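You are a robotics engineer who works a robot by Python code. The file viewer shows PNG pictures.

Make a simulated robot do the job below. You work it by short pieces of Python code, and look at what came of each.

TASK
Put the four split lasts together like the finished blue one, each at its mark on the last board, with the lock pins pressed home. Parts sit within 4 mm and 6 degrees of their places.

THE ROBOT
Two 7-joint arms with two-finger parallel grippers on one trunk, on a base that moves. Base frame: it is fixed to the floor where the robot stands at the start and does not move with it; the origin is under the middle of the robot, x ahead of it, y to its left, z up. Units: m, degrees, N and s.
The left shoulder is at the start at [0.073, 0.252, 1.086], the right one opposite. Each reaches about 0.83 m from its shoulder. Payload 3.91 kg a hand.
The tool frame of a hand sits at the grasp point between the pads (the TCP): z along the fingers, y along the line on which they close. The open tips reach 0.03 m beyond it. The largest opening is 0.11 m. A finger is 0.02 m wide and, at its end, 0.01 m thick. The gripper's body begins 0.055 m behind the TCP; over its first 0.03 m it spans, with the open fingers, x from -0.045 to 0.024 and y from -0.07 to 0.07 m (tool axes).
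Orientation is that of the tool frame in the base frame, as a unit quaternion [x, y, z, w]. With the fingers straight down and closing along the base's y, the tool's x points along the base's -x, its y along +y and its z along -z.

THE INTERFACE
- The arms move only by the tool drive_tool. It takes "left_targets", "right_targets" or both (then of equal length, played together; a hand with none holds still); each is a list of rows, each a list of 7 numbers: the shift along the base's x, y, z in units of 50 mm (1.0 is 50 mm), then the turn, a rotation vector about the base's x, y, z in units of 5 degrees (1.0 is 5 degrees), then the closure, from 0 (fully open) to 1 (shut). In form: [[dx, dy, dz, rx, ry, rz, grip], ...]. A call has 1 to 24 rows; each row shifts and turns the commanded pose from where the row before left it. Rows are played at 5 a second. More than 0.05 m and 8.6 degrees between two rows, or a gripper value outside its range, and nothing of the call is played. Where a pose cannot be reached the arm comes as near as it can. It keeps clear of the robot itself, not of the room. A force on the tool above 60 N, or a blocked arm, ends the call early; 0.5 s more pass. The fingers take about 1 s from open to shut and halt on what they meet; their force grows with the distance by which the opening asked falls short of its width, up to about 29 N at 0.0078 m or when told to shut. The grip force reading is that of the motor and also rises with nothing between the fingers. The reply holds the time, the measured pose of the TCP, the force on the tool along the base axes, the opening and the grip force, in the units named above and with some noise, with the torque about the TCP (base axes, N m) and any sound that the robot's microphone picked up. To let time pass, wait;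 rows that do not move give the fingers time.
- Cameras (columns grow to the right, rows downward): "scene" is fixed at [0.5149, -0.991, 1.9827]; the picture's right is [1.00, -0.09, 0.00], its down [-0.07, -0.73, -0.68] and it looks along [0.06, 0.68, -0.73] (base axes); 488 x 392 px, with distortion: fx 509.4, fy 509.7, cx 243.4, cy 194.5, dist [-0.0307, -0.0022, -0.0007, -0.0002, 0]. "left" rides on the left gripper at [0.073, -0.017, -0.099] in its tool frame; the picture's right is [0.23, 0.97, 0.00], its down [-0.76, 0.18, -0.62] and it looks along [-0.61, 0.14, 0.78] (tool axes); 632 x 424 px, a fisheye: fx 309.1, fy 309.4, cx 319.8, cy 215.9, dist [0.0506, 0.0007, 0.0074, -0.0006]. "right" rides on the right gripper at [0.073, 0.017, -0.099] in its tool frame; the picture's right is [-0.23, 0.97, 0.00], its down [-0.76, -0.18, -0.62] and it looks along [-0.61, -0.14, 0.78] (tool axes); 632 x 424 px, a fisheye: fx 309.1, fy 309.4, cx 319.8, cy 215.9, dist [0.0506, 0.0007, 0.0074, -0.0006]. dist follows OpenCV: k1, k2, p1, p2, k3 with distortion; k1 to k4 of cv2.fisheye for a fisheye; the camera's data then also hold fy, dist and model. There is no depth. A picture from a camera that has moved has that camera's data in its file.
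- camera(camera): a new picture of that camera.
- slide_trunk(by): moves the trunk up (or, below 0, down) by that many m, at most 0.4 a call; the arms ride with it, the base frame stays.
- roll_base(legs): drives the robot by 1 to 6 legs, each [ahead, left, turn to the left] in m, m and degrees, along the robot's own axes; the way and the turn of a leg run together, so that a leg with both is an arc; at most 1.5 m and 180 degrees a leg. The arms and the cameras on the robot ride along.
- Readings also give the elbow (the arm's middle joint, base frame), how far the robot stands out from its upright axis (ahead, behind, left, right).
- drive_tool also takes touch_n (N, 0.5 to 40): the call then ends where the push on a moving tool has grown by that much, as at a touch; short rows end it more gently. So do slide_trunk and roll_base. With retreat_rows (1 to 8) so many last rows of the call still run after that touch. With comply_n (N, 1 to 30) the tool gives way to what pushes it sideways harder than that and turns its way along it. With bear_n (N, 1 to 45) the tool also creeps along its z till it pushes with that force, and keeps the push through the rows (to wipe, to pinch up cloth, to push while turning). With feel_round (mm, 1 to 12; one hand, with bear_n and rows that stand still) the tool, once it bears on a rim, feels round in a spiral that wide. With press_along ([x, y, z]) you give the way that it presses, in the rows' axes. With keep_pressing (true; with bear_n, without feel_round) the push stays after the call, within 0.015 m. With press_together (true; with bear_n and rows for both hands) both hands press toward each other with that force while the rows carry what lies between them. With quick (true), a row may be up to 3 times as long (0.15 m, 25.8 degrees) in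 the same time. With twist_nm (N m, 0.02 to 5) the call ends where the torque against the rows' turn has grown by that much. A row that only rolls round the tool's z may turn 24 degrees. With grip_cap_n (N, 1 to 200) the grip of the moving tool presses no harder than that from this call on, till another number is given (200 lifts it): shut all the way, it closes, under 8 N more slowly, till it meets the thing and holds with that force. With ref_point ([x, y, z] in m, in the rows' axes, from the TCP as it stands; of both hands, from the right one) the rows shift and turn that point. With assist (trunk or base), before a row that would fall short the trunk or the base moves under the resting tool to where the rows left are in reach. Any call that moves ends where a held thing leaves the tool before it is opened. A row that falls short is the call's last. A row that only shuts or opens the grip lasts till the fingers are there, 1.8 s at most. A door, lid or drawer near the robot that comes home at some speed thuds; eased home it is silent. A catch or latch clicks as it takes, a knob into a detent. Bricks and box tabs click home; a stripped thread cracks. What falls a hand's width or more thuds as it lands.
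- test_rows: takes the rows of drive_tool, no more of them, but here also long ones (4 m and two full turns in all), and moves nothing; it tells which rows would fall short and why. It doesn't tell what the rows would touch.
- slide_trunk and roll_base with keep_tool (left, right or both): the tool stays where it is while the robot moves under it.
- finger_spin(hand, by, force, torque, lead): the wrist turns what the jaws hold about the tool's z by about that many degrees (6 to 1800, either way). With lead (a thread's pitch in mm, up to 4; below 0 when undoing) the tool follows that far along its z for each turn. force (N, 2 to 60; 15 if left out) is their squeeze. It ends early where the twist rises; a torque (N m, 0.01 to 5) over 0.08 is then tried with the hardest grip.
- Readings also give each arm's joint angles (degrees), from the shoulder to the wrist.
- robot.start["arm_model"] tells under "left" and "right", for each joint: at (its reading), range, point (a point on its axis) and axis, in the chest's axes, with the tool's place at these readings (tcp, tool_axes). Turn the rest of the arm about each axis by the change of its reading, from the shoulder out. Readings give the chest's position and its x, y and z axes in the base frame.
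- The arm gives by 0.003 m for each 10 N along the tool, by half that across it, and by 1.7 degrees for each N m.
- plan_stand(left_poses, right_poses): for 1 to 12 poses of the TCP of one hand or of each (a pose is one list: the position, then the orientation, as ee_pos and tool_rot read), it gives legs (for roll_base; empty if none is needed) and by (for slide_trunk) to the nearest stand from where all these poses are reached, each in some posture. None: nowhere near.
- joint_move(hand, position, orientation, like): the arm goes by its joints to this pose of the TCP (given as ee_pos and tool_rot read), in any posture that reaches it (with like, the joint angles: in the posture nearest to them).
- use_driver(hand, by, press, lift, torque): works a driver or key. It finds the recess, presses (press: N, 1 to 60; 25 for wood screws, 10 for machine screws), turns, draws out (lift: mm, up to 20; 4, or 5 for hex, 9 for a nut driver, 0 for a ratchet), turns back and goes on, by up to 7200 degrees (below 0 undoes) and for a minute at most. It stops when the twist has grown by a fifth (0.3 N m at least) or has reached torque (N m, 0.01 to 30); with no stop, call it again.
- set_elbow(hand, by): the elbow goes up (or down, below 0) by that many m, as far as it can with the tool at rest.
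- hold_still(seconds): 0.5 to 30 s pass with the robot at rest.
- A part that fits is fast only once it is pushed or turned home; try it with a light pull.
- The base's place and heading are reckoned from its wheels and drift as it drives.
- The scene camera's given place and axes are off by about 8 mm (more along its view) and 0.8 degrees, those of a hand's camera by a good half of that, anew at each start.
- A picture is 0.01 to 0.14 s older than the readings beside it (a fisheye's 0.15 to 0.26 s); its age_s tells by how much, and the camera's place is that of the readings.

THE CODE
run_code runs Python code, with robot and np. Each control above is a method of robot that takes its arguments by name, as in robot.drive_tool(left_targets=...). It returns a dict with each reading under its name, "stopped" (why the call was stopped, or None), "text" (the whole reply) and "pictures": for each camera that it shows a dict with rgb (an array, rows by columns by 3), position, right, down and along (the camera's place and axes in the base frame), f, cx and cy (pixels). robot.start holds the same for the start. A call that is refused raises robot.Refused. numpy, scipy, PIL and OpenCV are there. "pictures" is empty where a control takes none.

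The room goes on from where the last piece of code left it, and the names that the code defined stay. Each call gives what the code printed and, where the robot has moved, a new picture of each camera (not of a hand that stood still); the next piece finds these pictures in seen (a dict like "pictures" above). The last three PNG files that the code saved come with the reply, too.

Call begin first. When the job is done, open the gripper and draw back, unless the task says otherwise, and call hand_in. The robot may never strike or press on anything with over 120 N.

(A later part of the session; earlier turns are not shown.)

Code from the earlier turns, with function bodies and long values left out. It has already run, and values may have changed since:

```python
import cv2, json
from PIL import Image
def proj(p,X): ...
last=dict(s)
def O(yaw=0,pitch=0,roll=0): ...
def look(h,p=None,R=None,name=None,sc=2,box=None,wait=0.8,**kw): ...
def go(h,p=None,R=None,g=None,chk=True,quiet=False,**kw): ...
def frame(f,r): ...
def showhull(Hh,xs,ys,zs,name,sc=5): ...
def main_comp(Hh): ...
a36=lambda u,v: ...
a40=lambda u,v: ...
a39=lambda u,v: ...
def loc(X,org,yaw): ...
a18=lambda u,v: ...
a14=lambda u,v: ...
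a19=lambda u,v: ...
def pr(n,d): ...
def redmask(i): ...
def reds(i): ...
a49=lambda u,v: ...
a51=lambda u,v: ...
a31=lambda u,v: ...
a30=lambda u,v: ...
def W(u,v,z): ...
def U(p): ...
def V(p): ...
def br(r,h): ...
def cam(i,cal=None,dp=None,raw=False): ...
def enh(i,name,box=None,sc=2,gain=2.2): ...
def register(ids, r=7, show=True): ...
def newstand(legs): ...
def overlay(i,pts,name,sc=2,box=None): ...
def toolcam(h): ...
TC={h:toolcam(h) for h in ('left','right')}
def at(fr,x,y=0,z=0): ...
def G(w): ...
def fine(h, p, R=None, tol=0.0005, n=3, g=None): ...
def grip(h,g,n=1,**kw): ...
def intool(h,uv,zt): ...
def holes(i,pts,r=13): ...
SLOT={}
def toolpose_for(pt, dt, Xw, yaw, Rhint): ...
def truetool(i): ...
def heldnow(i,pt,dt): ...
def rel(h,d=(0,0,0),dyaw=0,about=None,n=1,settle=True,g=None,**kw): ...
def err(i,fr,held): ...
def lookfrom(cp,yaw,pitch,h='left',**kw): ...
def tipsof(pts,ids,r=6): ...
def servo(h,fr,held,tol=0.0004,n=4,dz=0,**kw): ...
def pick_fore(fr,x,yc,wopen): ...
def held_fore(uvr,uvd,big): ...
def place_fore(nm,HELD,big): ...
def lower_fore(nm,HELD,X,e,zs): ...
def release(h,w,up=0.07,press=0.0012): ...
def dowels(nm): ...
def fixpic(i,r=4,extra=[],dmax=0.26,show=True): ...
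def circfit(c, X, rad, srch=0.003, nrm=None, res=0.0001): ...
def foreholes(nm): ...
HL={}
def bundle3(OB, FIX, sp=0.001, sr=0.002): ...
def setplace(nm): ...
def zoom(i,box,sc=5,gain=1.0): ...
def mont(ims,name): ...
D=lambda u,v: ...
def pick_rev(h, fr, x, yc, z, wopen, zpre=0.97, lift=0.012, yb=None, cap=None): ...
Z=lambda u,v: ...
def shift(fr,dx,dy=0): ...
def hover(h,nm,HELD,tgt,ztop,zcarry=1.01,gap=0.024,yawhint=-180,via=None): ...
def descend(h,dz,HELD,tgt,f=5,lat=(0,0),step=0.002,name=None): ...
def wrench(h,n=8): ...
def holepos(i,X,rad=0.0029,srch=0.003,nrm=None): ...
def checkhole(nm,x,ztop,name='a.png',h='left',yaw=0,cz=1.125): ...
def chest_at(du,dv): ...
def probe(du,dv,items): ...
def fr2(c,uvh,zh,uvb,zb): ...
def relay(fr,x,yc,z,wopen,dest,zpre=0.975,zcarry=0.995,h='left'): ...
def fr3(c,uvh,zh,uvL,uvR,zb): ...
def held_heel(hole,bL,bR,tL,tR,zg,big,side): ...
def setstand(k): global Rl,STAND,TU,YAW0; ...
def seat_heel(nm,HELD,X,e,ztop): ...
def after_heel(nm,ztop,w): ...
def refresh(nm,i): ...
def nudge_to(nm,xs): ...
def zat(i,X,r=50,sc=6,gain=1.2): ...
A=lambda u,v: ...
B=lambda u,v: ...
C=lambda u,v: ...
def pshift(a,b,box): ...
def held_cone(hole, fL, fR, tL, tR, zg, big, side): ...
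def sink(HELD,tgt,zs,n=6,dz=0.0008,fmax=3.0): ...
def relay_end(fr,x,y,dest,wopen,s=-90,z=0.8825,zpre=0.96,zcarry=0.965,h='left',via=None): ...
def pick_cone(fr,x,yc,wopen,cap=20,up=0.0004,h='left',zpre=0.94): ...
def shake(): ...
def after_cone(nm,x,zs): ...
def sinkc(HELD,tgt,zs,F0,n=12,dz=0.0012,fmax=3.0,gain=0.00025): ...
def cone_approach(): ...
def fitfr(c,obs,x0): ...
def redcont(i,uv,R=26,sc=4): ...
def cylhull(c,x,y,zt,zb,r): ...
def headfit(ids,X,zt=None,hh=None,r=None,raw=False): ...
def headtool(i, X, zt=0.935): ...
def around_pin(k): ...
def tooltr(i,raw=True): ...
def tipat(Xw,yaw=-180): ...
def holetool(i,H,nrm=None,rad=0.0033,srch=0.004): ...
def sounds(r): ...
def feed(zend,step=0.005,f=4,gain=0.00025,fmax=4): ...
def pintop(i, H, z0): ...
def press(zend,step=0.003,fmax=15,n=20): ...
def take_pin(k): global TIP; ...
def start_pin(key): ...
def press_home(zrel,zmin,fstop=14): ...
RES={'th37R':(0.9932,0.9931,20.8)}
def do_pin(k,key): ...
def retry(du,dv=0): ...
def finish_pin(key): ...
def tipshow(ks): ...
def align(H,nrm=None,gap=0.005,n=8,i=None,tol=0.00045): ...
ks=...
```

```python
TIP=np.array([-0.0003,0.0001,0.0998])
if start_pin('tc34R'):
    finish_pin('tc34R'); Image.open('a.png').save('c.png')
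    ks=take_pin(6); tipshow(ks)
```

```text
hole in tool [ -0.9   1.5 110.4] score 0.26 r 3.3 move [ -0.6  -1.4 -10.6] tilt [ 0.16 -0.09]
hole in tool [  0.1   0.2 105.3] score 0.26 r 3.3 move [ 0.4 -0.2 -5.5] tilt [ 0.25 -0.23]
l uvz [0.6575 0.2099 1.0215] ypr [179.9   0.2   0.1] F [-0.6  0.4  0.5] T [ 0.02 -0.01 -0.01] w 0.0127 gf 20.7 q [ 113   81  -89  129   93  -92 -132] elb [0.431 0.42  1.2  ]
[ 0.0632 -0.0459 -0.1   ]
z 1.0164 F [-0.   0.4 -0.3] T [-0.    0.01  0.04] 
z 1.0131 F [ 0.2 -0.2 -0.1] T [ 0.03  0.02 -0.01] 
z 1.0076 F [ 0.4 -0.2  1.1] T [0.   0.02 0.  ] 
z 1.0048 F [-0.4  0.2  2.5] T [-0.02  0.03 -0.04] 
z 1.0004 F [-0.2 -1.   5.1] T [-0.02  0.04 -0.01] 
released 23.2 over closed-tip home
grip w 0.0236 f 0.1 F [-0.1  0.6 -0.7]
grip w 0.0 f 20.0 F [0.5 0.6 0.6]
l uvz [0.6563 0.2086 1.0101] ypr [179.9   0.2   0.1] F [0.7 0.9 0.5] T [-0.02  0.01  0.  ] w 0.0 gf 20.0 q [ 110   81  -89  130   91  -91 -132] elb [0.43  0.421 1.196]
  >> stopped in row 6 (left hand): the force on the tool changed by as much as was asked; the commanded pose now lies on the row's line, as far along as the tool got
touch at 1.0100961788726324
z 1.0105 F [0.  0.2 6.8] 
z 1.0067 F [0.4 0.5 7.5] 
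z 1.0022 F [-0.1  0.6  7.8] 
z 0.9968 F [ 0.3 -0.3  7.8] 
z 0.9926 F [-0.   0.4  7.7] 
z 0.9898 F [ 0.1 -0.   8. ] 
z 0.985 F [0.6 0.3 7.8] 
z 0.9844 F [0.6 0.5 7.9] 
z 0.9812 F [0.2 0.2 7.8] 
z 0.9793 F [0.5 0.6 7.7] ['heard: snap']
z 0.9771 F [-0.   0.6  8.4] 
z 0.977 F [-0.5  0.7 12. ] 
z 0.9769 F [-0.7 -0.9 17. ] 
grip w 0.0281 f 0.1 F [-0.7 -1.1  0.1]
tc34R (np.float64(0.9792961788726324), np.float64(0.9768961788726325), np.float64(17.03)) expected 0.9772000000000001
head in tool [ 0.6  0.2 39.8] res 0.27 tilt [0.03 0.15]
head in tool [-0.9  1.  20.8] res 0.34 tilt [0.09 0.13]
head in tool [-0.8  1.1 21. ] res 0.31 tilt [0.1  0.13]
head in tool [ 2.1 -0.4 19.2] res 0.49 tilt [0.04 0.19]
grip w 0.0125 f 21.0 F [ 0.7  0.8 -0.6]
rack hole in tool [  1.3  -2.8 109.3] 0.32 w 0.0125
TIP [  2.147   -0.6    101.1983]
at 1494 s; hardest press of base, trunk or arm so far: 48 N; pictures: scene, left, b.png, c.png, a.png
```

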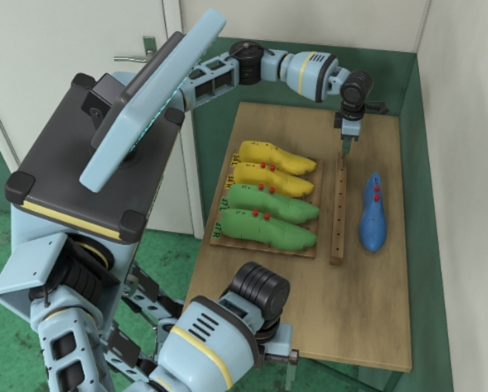

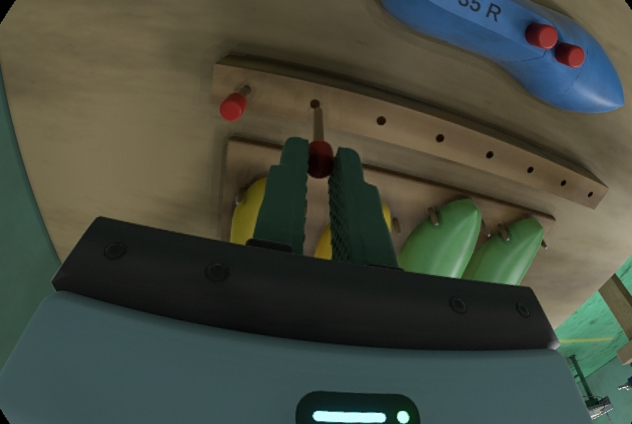

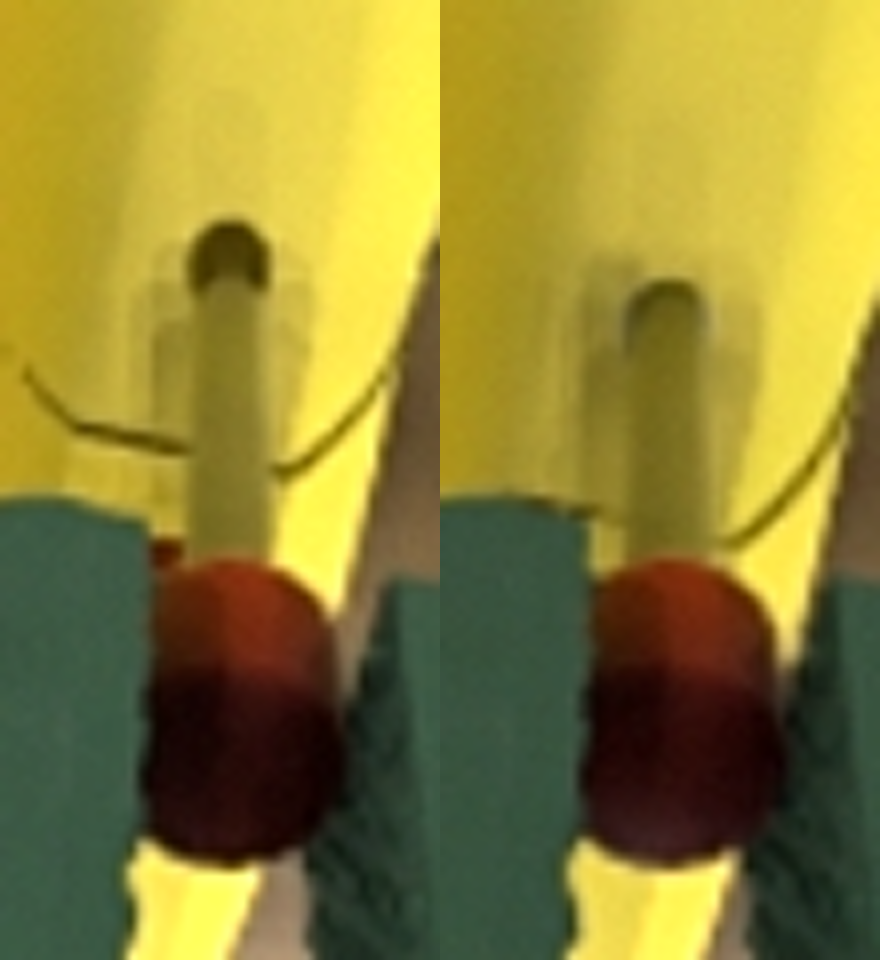

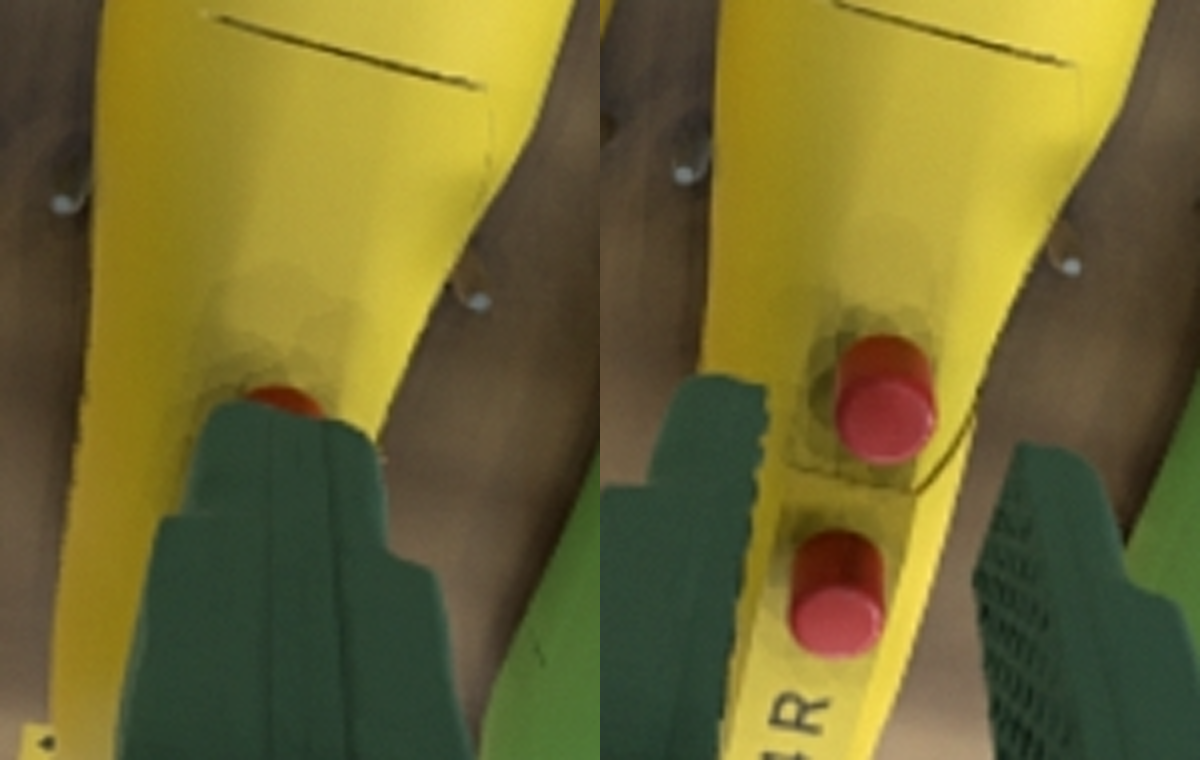

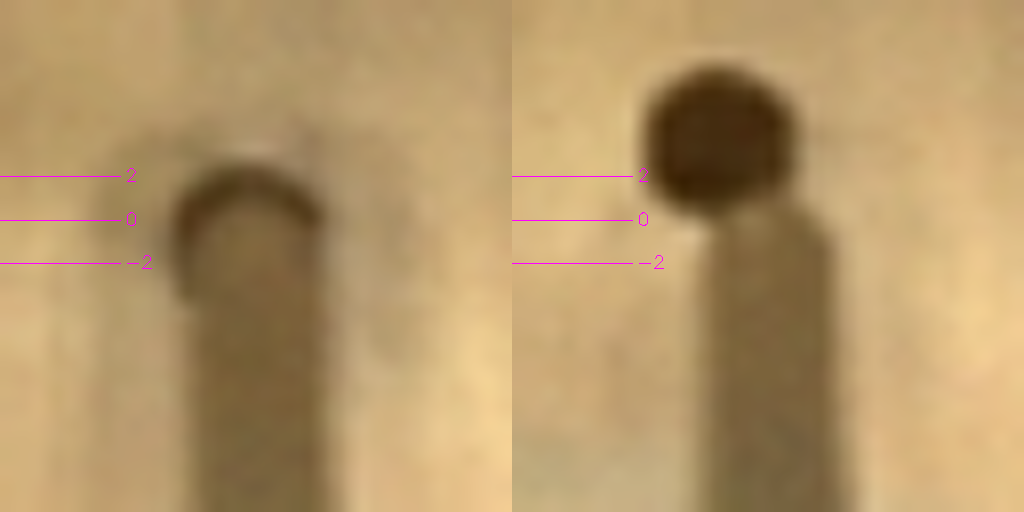

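```python
TIP=np.array([0.0010,-0.0004,0.1008])
if start_pin('th34L'):
    finish_pin('th34L'); Image.open('a.png').save('c.png')
    ks=take_pin(7); tipshow(ks); br(last,'left')
```

```text
hole in tool [  1.5   1.  109.2] score 0.3 r 3.3 move [ 0.6 -1.4 -8.4] tilt [ 0.25 -0.03]
hole in tool [  0.3  -0.5 109.7] score 0.28 r 3.3 move [-0.7  0.1 -8.9] tilt [ 0.09 -0.09]
hole in tool [  1.1  -0.7 106. ] score 0.26 r 3.1 move [ 0.2  0.3 -5.2] tilt [ 0.33 -0.15]
l uvz [0.6288 0.3042 1.0345] ypr [179.8   0.1   0.1] F [-0.1  0.5  0. ] T [ 0.01 -0.03  0.  ] w 0.0124 gf 21.2 q [ 108   96  -82  125   94  -95 -150] elb [0.348 0.429 1.197]
[-0.1     0.2326 -0.36  ]
z 1.0297 F [-0.   0.1 -0.3] T [0.01 0.03 0.  ] 
z 1.0237 F [-0.  -0.1 -0. ] T [ 0.01 -0.01 -0.01] 
z 1.0183 F [ 0.2 -0.2 -0.2] T [0.02 0.01 0.  ] 
z 1.0159 F [-0.1 -0.7  3.8] T [-0.06  0.02 -0.02] 
z 1.0107 F [ 0.4 -0.1  3.1] T [-0.01 -0.   -0.01] 
l uvz [0.6291 0.3039 1.008 ] ypr [179.8   0.2  -0. ] F [ 0.8 -0.1  0. ] T [-0.04 -0.01  0.  ] w 0.0127 gf 21.5 q [ 105   96  -84  125   91  -90 -150] elb [0.347 0.429 1.195]
  >> stopped in row 3 (left hand): the force on the tool changed by as much as was asked; the commanded pose now lies on the row's line, as far along as the tool got
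z 1.008 F [ 0.1 -0.3 -0.3] T [-0.01  0.02  0.03] stop
released 22.1 over closed-tip home
grip w 0.0236 f 0.0 F [-0.9 -0.9  0. ]
grip w 0.0 f 0.0 F [ 0.6 -0.2  0.3]
l uvz [0.6301 0.3042 1.0154] ypr [179.8   0.4   0.1] F [ 0.3 -0.1 -0.4] T [-0.02 -0.04  0.01] w 0.0 gf 0.1 q [ 105   96  -82  125   92  -91 -151] elb [0.346 0.428 1.195]
  >> stopped in row 8 (left hand): the force on the tool changed by as much as was asked; the commanded pose now lies on the row's line, as far along as the tool got
touch at 1.0153961788726324
z 1.015 F [-0.7  0.7  9.1] 
z 1.013 F [-0.5  1.1  7.9] 
z 1.007 F [-0.3  0.7  7.9] 
z 1.0044 F [-0.4  0.4  7.9] 
z 0.9989 F [-0.3  0.6  8.1] 
z 0.9939 F [-0.6  0.5  8.3] 
z 0.9926 F [0.1 0.9 7.8] 
z 0.9892 F [-0.2  0.3  7.8] 
z 0.9885 F [0.3 0.  8. ] 
z 0.9879 F [-0.6  0.   7.9] 
z 0.9864 F [-0.2  1.1  7.5] ['heard: snap']
z 0.9849 F [ 0.1  1.5 13.4] 
z 0.9848 F [-1.6 -0.6 15.9] 
grip w 0.0279 f 0.0 F [-0.4 -0.6  0.2]
th34L (np.float64(0.9863961788726324), np.float64(0.9847961788726324), np.float64(15.91)) expected 0.986
head in tool [ 0.6  0.3 38.5] res 0.25 tilt [ 0.09 -0.38]
head in tool [-0.2 -0.5 17.8] res 0.5 tilt [ 0.06 -0.29]
head in tool [-0.1  0.6 18.2] res 0.83 tilt [ 0.04 -0.28]
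head in tool [-1.5  0.8 18.6] res 0.52 tilt [ 0.06 -0.3 ]
grip w 0.0127 f 20.9 F [0.7 0.5 0.1]
rack hole in tool [ -0.1  -0.7 105.9] 0.33 w 0.0127
TIP [ -1.5288  -0.6    100.6095]
l uvz [0.8627 0.3332 0.9993] ypr [179.8   0.1   0.2] F [ 0.3 -0.   0.2] T [0.03 0.02 0.01] w 0.0127 gf 20.8 q [ 104   57  -80   67   85  -93 -170] elb [0.555 0.36  1.179]
at 1553 s; hardest press of base, trunk or arm so far: 48 N; pictures: scene, left, b.png, c.png, a.png
```

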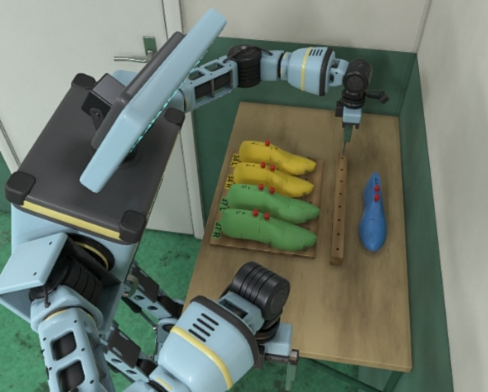

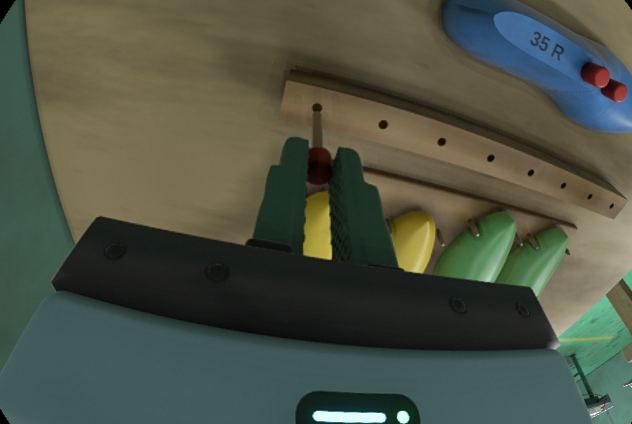

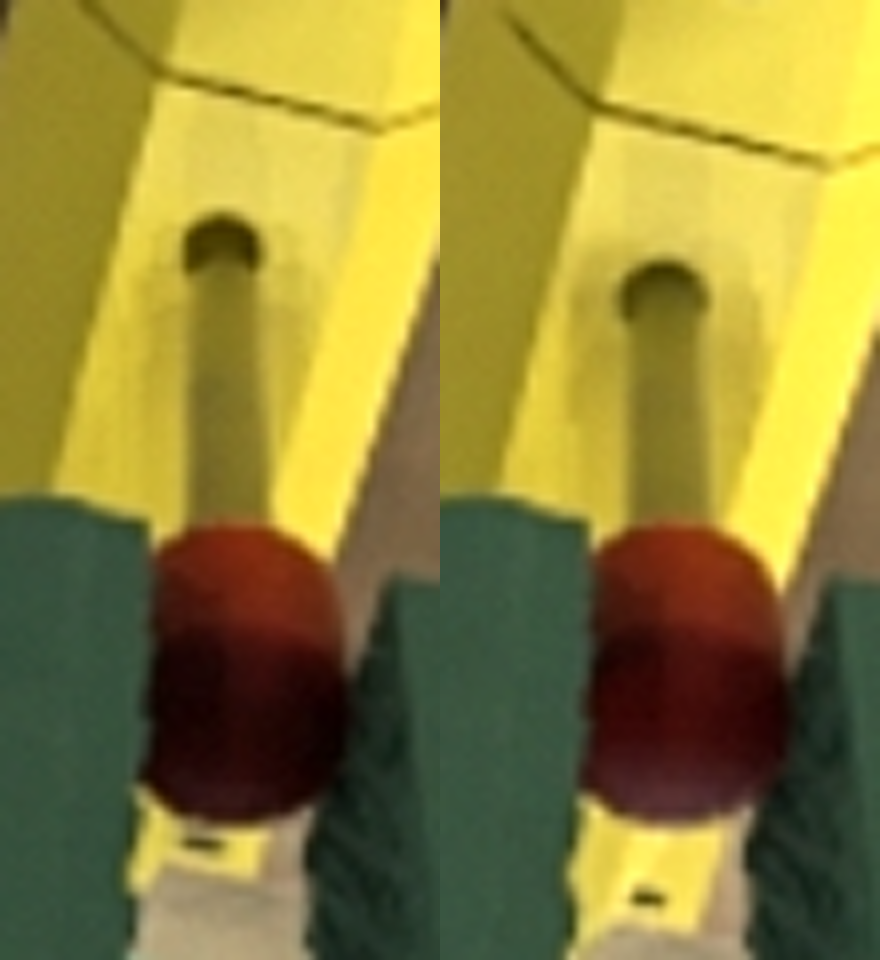

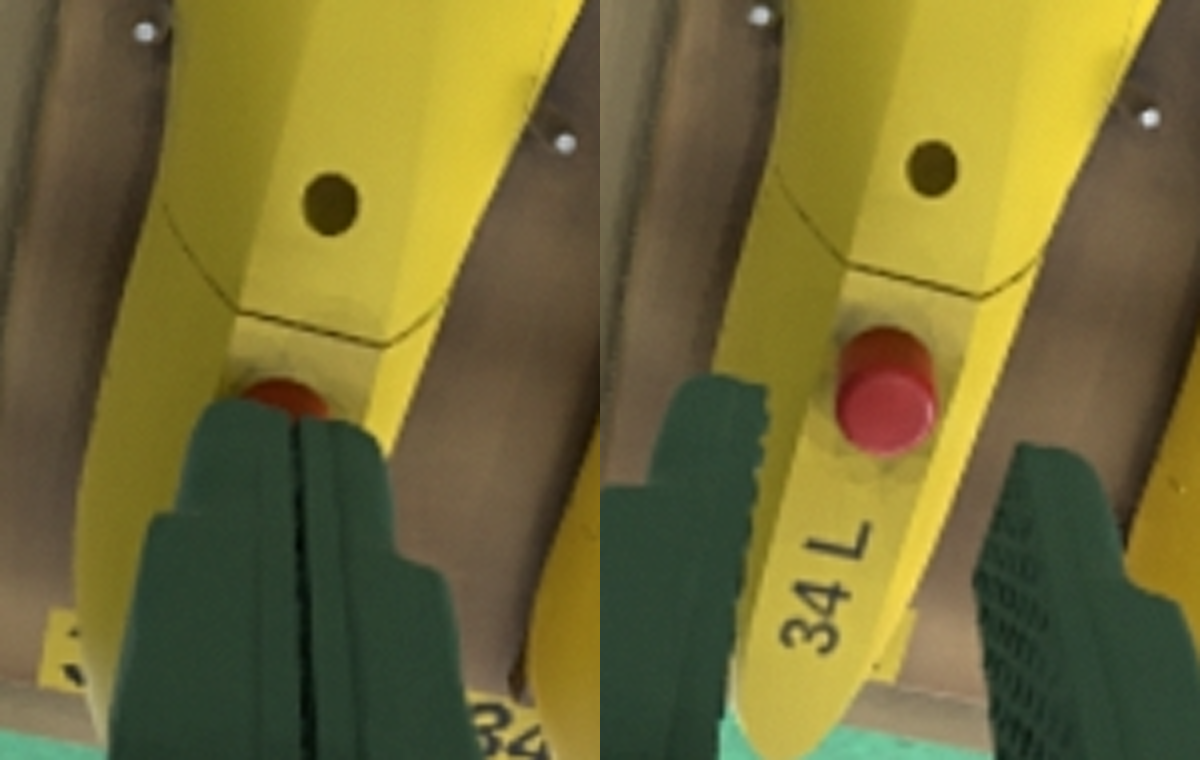

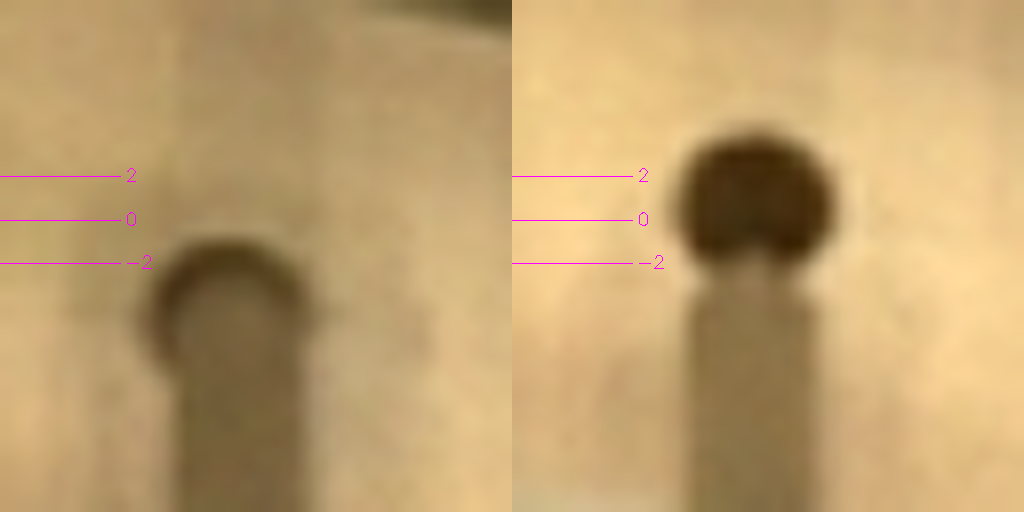

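```python
TIP=np.array([-0.0013,-0.0009,0.0998])
if start_pin('tc34L'):
    finish_pin('tc34L')
print({k:tuple(round(float(x),4) for x in v) for k,v in RES.items()})
```

```text
hole in tool [ -1.6  -1.4 108.9] score 0.28 r 3.3 move [-0.3  0.5 -9.1] tilt [ 0.36 -0.04]
hole in tool [ -0.7  -1.6 105.5] score 0.28 r 3.3 move [ 0.7  0.7 -5.7] tilt [ 0.3  -0.22]
hole in tool [ -1.6  -1.5 105. ] score 0.25 r 3.5 move [-0.3  0.6 -5.3] tilt [ 0.37 -0.11]
l uvz [0.6582 0.3033 1.0221] ypr [179.7   0.5   0.1] F [ 0.4 -0.7 -0.1] T [-0.   -0.02 -0.03] w 0.0127 gf 21.1 q [ 105   91  -81  120   92  -93 -151] elb [0.374 0.427 1.196]
[ 0.0514 -0.2036 -0.1   ]
z 1.0158 F [ 0.   0.  -0.1] T [-0.01 -0.    0.04] 
z 1.0125 F [-0.  -0.1 -0.2] T [-0.02 -0.    0.03] 
z 1.0066 F [-0.1 -0.2  2.7] T [ 0.   -0.01  0.04] 
z 1.004 F [ 0.6 -0.5  2.4] T [-0.08 -0.01  0.01] 
l uvz [0.6579 0.3045 0.9999] ypr [179.7   0.4   0.1] F [0.4 0.8 0.3] T [-0.04 -0.04  0.01] w 0.0127 gf 20.8 q [ 103   91  -82  120   90  -89 -151] elb [0.374 0.431 1.191]
  >> stopped in row 3 (left hand): the force on the tool changed by as much as was asked; the commanded pose now lies on the row's line, as far along as the tool got
z 0.9999 F [ 0.4 -0.3 -0.5] T [-0.01 -0.04 -0.02] stop
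released 22.7 over closed-tip home
grip w 0.0233 f 0.1 F [-0.1 -1.3 -0.2]
grip w 0.0001 f 0.1 F [-0.5  0.1  0.5]
l uvz [0.6572 0.3032 1.0086] ypr [179.7   0.2   0.1] F [-0.6  0.8  0.2] T [0.02 0.01 0.  ] w 0.0001 gf 0.0 q [ 103   91  -80  120   91  -91 -151] elb [0.373 0.433 1.197]
  >> stopped in row 8 (left hand): the force on the tool changed by as much as was asked; the commanded pose now lies on the row's line, as far along as the tool got
touch at 1.0085961788726325
z 1.0086 F [ 0.6 -0.4  8.7] 
z 1.0035 F [-0.3 -1.1  7.8] 
z 1.0011 F [-0.1 -0.1  7.8] 
z 0.999 F [ 0.5 -0.7  7.9] 
z 0.9926 F [ 0.1 -0.6  8. ] 
z 0.9881 F [-0.3 -1.   6.5] 
z 0.9878 F [-0.3 -1.9  7.7] 
z 0.985 F [-0.7 -0.5  8.3] 
z 0.9839 F [-0.6 -0.1  7.9] 
z 0.9817 F [-0.1 -0.3  7.4] 
z 0.9795 F [-0.5  0.2  7.8] ['heard: snap']
z 0.9764 F [ 0.3  1.2 10.9] 
z 0.9764 F [-0.4  0.8 11.5] 
z 0.9763 F [-0.8  0.9 15.6] 
grip w 0.0278 f 0.1 F [-0.1 -0.1 -0.1]
tc34L (np.float64(0.9794961788726324), np.float64(0.9762961788726324), np.float64(15.6)) expected 0.9772
{'th37R': (0.9932, 0.9931, 20.8), 'tc37R': (0.9849, 0.9837, 16.4), 'th37L': (0.9933, 0.9931, 18.16), 'tc37L': (0.9864, 0.9842, 16.5), 'th34R': (0.9856, 0.9845, 17.69), 'tc34R': (0.9793, 0.9769, 17.03), 'th34L': (0.9864, 0.9848, 15.91), 'tc34L': (0.9795, 0.9763, 15.6)}
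at 1598 s; hardest press of base, trunk or arm so far: 48 N; pictures: scene, left, b.png, a.png
```

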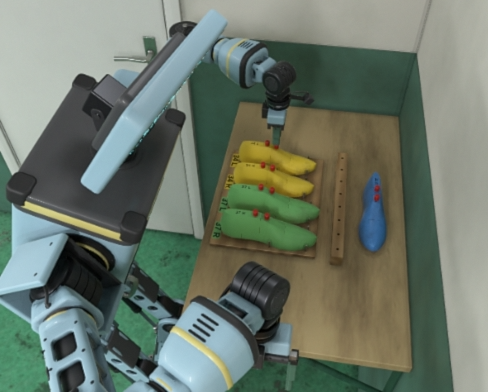

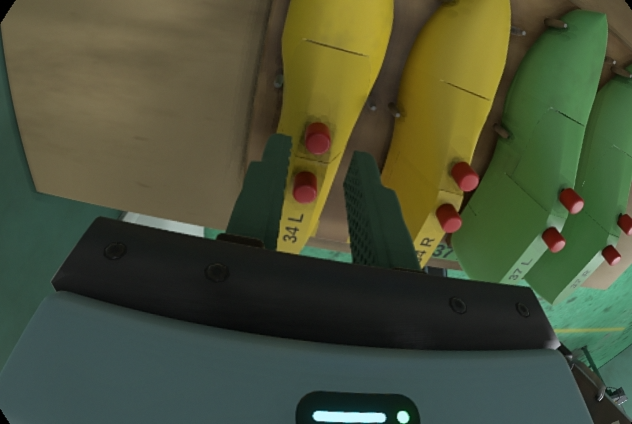

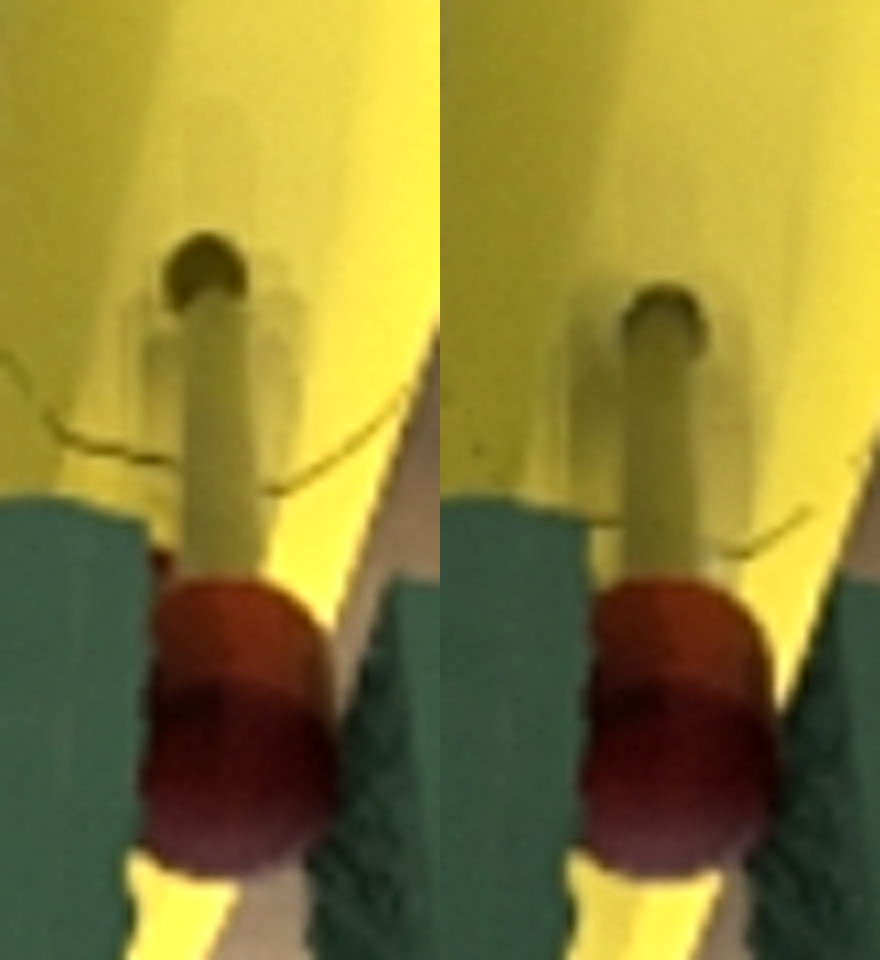

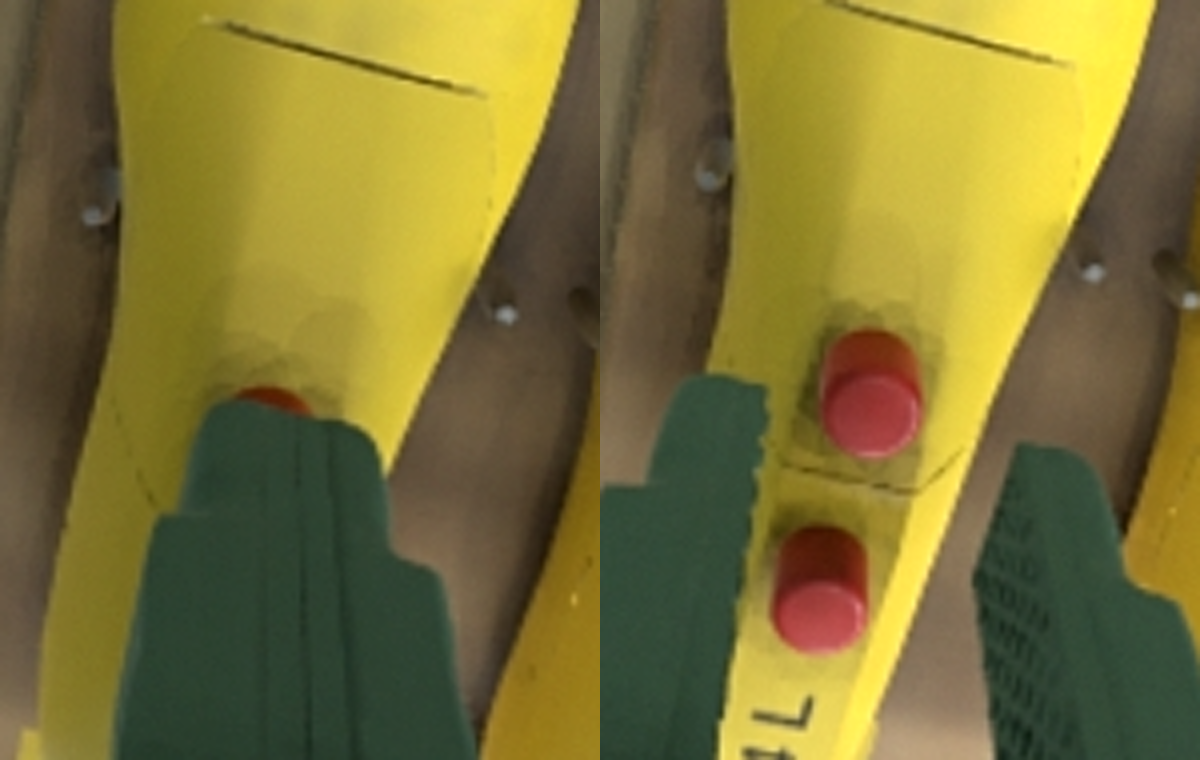

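```python
rel('left',[0,0,0.03],n=2)
go('left',(0.70,0.30,1.05),O(-90),g=G(0.10),quiet=True)
fin={}
for nm in ('34L','34R','37L','37R'):
    i=lookfrom(at(SLOT[nm],0.03,0,1.135),0,14); fixpic(i); fin[nm]=i; out=[]
    for key in ('th','tc'):
        zt=RES[key+nm][1]-0.0295; a,res=headfit([i],[HL[key+nm][0],HL[key+nm][1],zt],zt=zt,hh=0.014,r=0.0063); out.append(a[:3]); print(nm,key,loc(a[:3],*SLOT[nm]),res)
    d=out[1]-out[0]; print('   yaw vs mark',round(np.degrees(np.arctan2(d[1],d[0]))-SLOT[nm][1],1))
mont([zoom(fin[nm],(200,0,400,260),2,1.15) for nm in ('37R','37L','34R','34L')],'a.png')
```

```text
fix 431 n 3 dp mm [0.4 0.2 0. ] deg [ 0.01 -0.01 -0.01] res 0.08
34L th [  0.8   1.3 955.3] 0.44
34L tc [ 29.2   0.8 946.8] 0.95
   yaw vs mark -1.2
fix 432 n 4 dp mm [-2.1  0.5  0.1] deg [ 0.02  0.04 -0.09] res 0.09
34R th [  0.5   1.1 955. ] 0.52
34R tc [ 29.1   1.1 947.4] 0.87
   yaw vs mark 0.1
fix 433 n 4 dp mm [-0.   1.  -0.1] deg [ 0.03  0.   -0.02] res 0.07
37L th [ -0.1   0.2 963.6] 0.54
37L tc [ 31.3  -0.  954.7] 0.51
   yaw vs mark -0.3
fix 434 n 3 dp mm [-0.7 -0.1 -0.1] deg [-0.01  0.02  0.01] res 0.06
37R th [ -1.5   0.5 963.6] 0.47
37R tc [ 29.8   0.1 954.2] 0.55
   yaw vs mark -0.8
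at 1611 s; hardest press of base, trunk or arm so far: 48 N; pictures: scene, left, a.png
```

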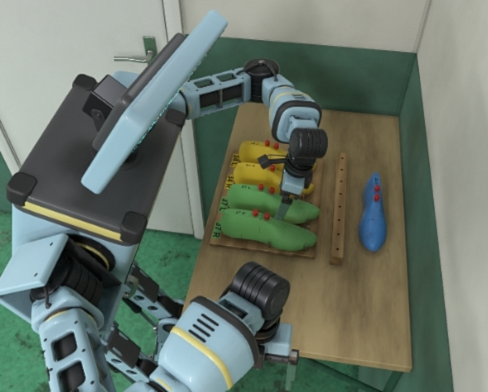

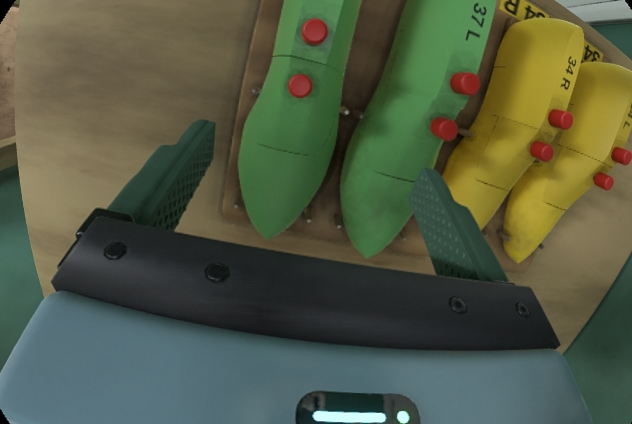

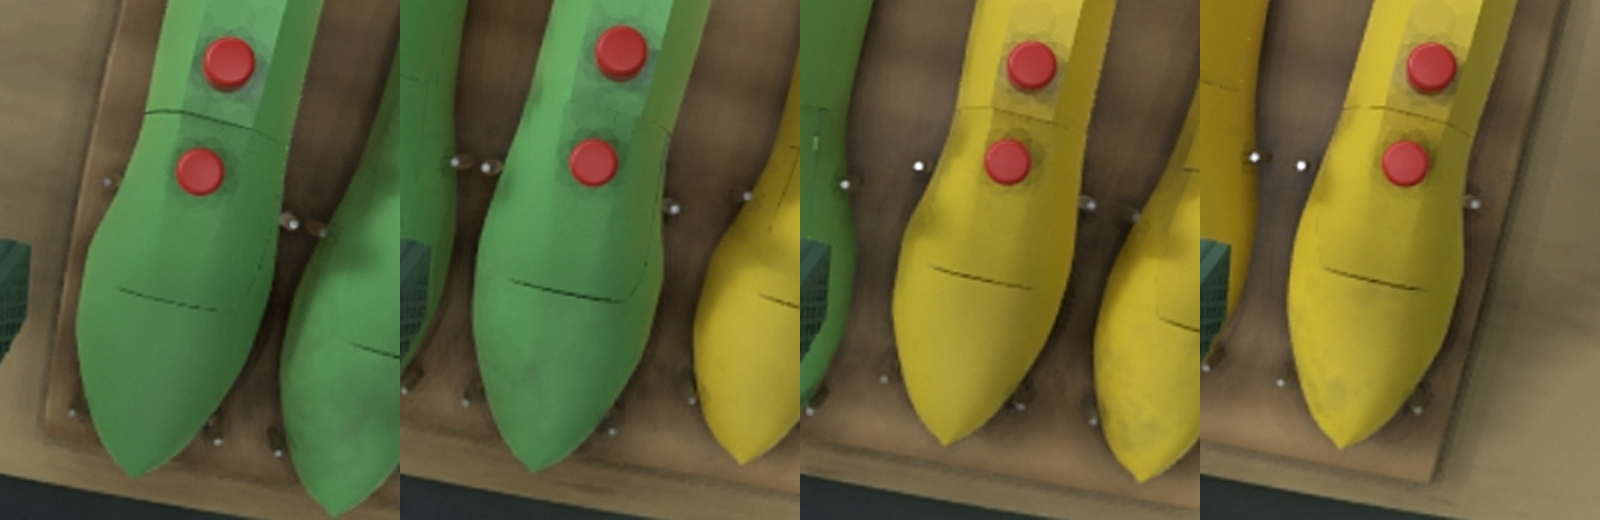

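```python
go('left',(0.72,-0.06,1.04),O(20,0),g=G(0.11),quiet=True)
ia=look('left',(0.68,-0.02,1.02),O(90,-30),name='a.png'); br(last,'left')
go('left',(0.76,0.05,1.06),O(0,0),quiet=True); go('left',(0.76,0.16,1.06),O(-90,0),quiet=True)
ib=look('left',(0.66,0.16,1.04),O(-180,-15),name='b.png'); br(last,'left')
```

```text
l uvz [ 0.6802 -0.0223  1.0202] ypr [ 89.8 -30.2  -0.1] F [0.3 0.6 0.1] T [0.01 0.   0.05] w 0.1097 gf 0.0 q [ 152    4 -134  116  118  -73  172] elb [0.615 0.1   1.399]
l uvz [0.6588 0.1626 1.0399] ypr [179.9 -14.8   0. ] F [ 0.7  0.2 -0.2] T [-0.01  0.04  0.03] w 0.1097 gf 0.1 q [ 132   67 -110  122  109  -95 -127] elb [0.499 0.387 1.242]
at 1626 s; hardest press of base, trunk or arm so far: 48 N; pictures: scene, left, a.png, b.png
```

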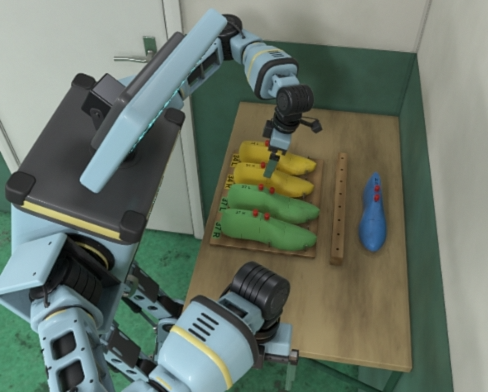

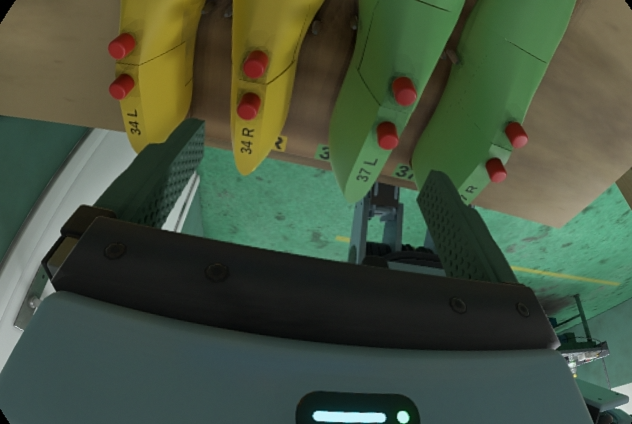

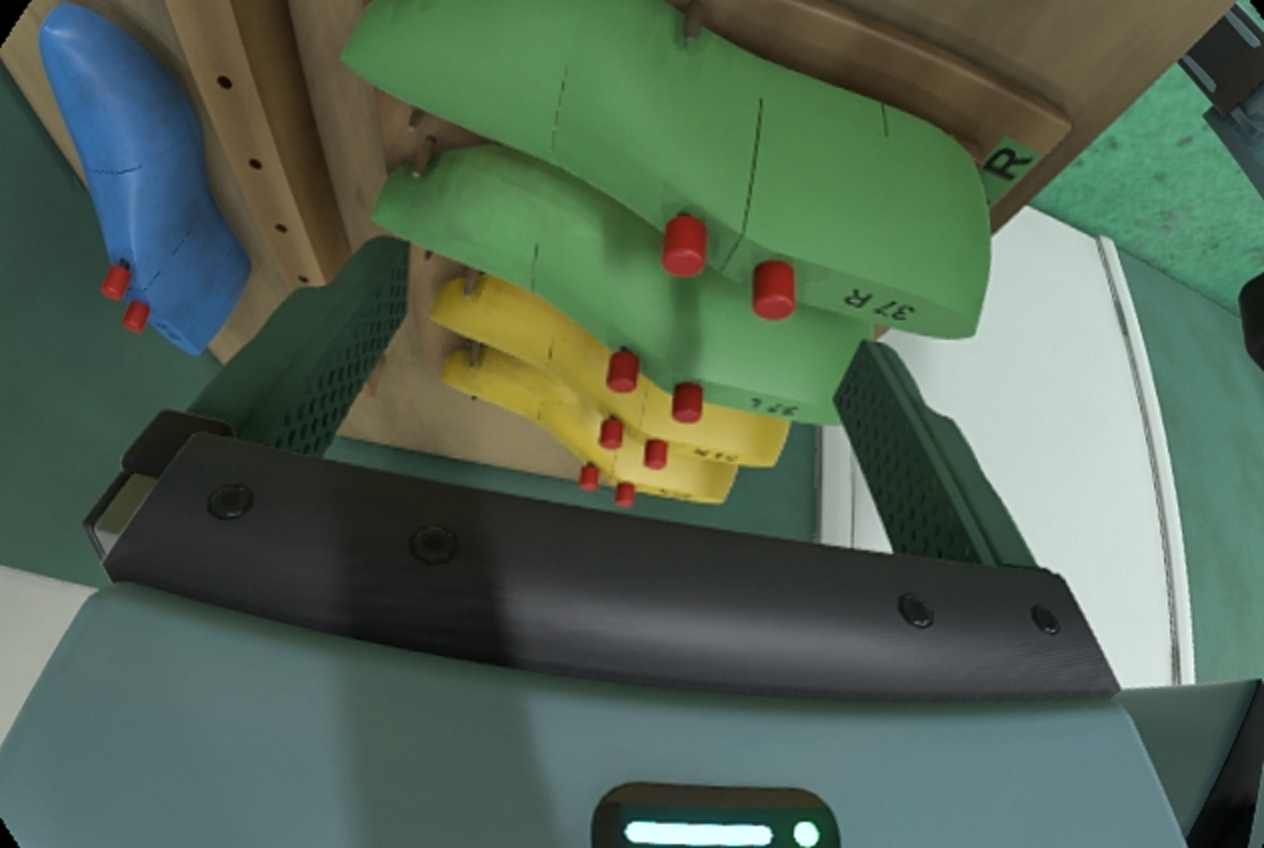

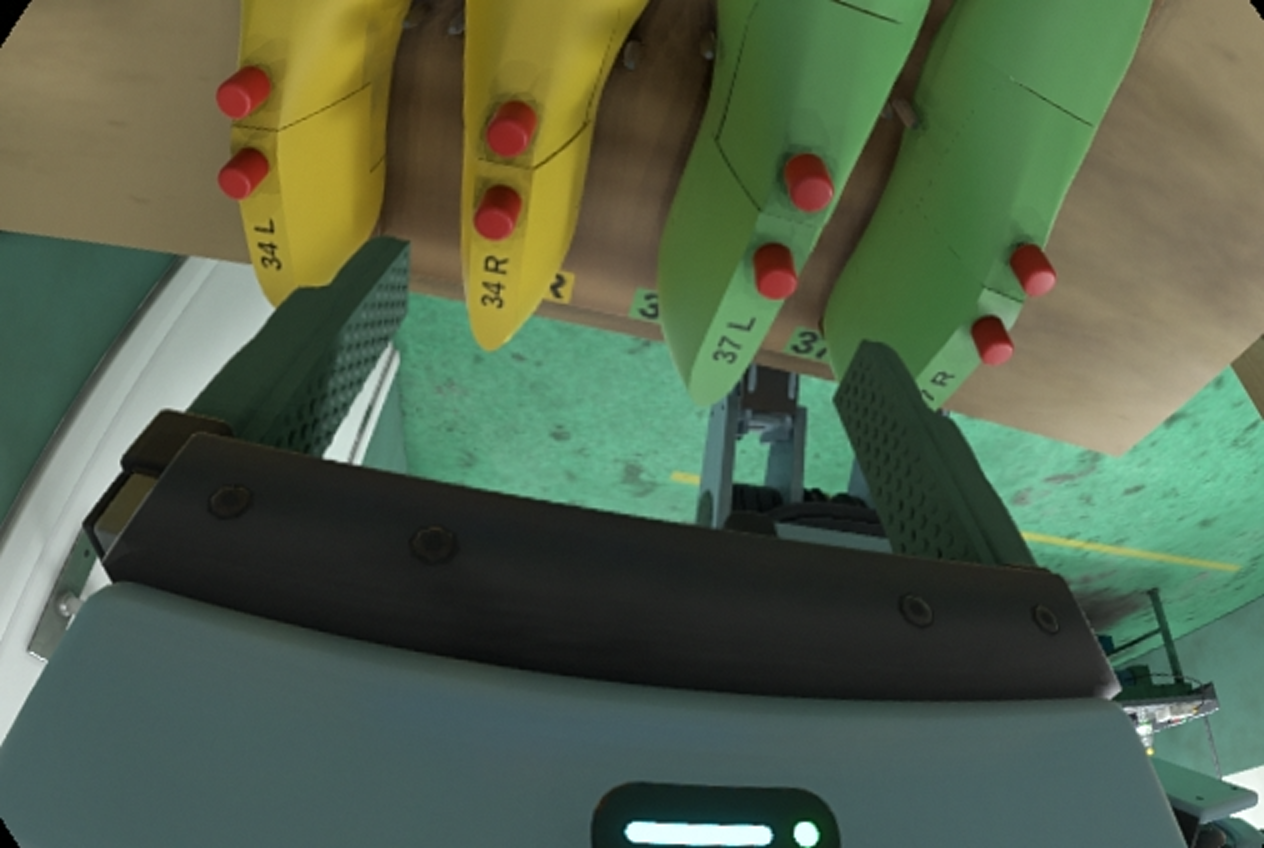

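```python
go('left',(0.74,0.14,1.10),O(-120,0),g=0.0,quiet=True)
i=look('left',(0.76,0.14,1.19),O(-90,0),name='a.png',wait=2.0); br(last,'left'); br(last,'right')
print([l for l in last['text'].split('\n') if 'hardest' in l or 'stops' in l or 'heard' in l])
```

```text
l uvz [0.761  0.136  1.1876] ypr [-90.   -0.2   0. ] F [ 0.5  0.4 -1. ] T [-0.04  0.01  0.  ] w 0.1097 gf 0.1 q [ 145   53 -105  102  113  -99  -42] elb [0.538 0.344 1.318]
r uvz [ 0.7001 -0.4724  1.1223] ypr [-90.8 -14.7   0.1] F [ 0.9 -0.1 -0.1] T [0.03 0.01 0.02] w 0.1102 gf 0.2 q [ 137   58 -102  120  -80  106  -30] elb [ 0.524 -0.677  1.281]
['hardest press of base, trunk or arm so far: 48 N', 'stops so far: 1']
at 1633 s; hardest press of base, trunk or arm so far: 48 N; pictures: scene, left, a.png
```

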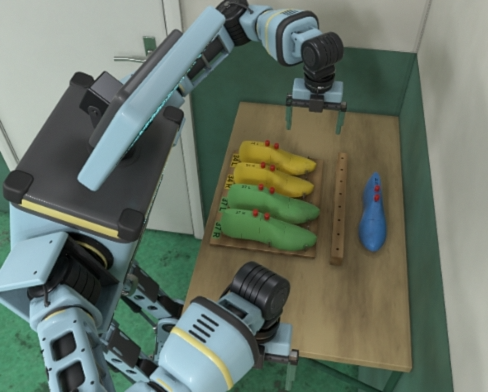

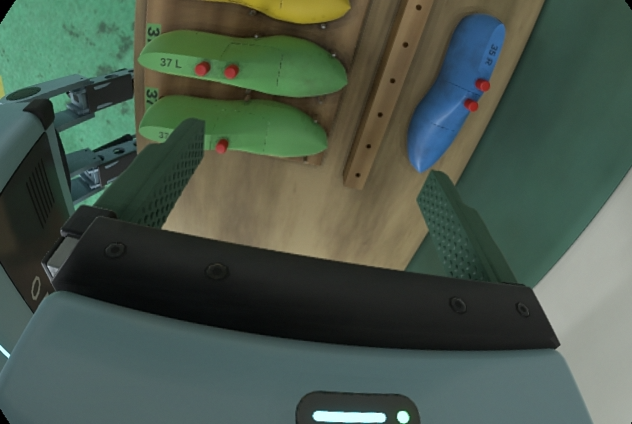

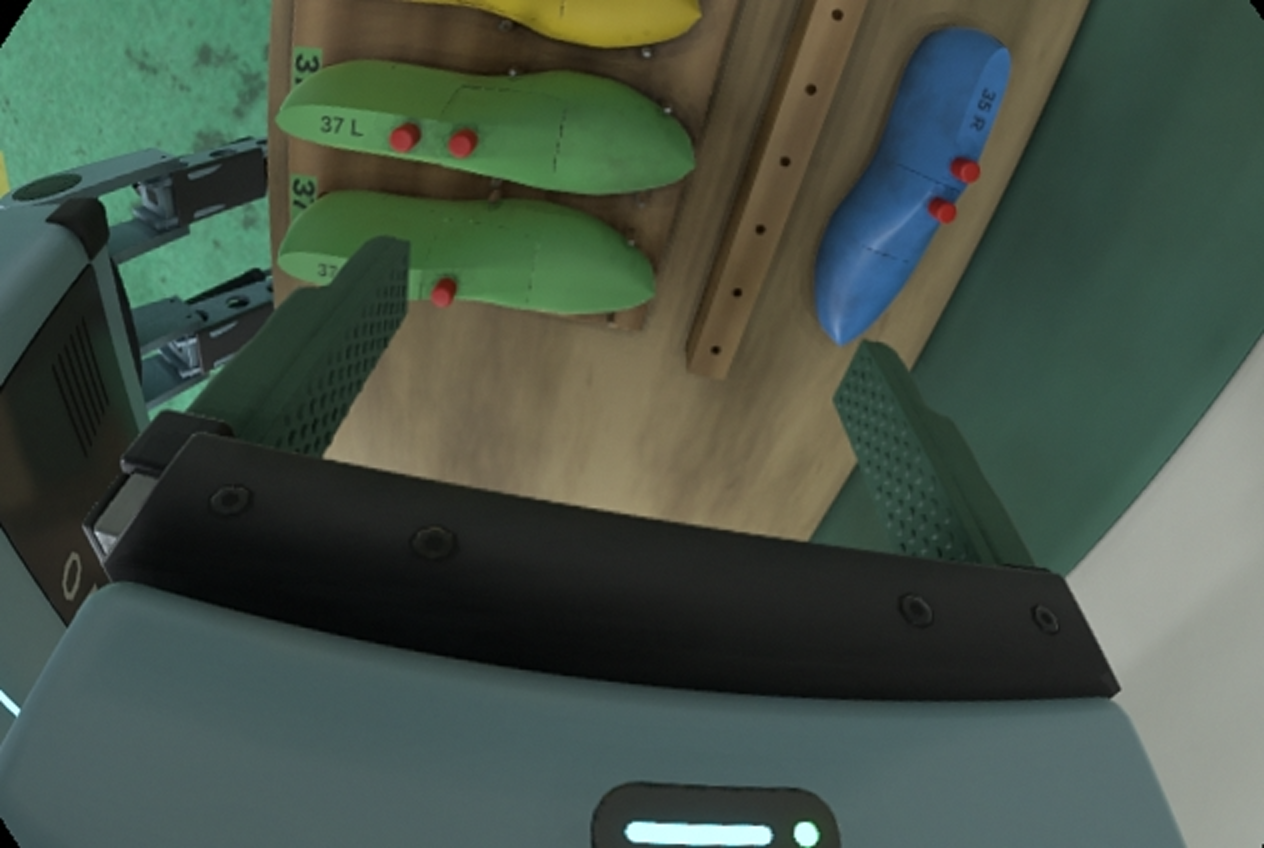

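Request:
hand_in()

```text
Handed in.
```

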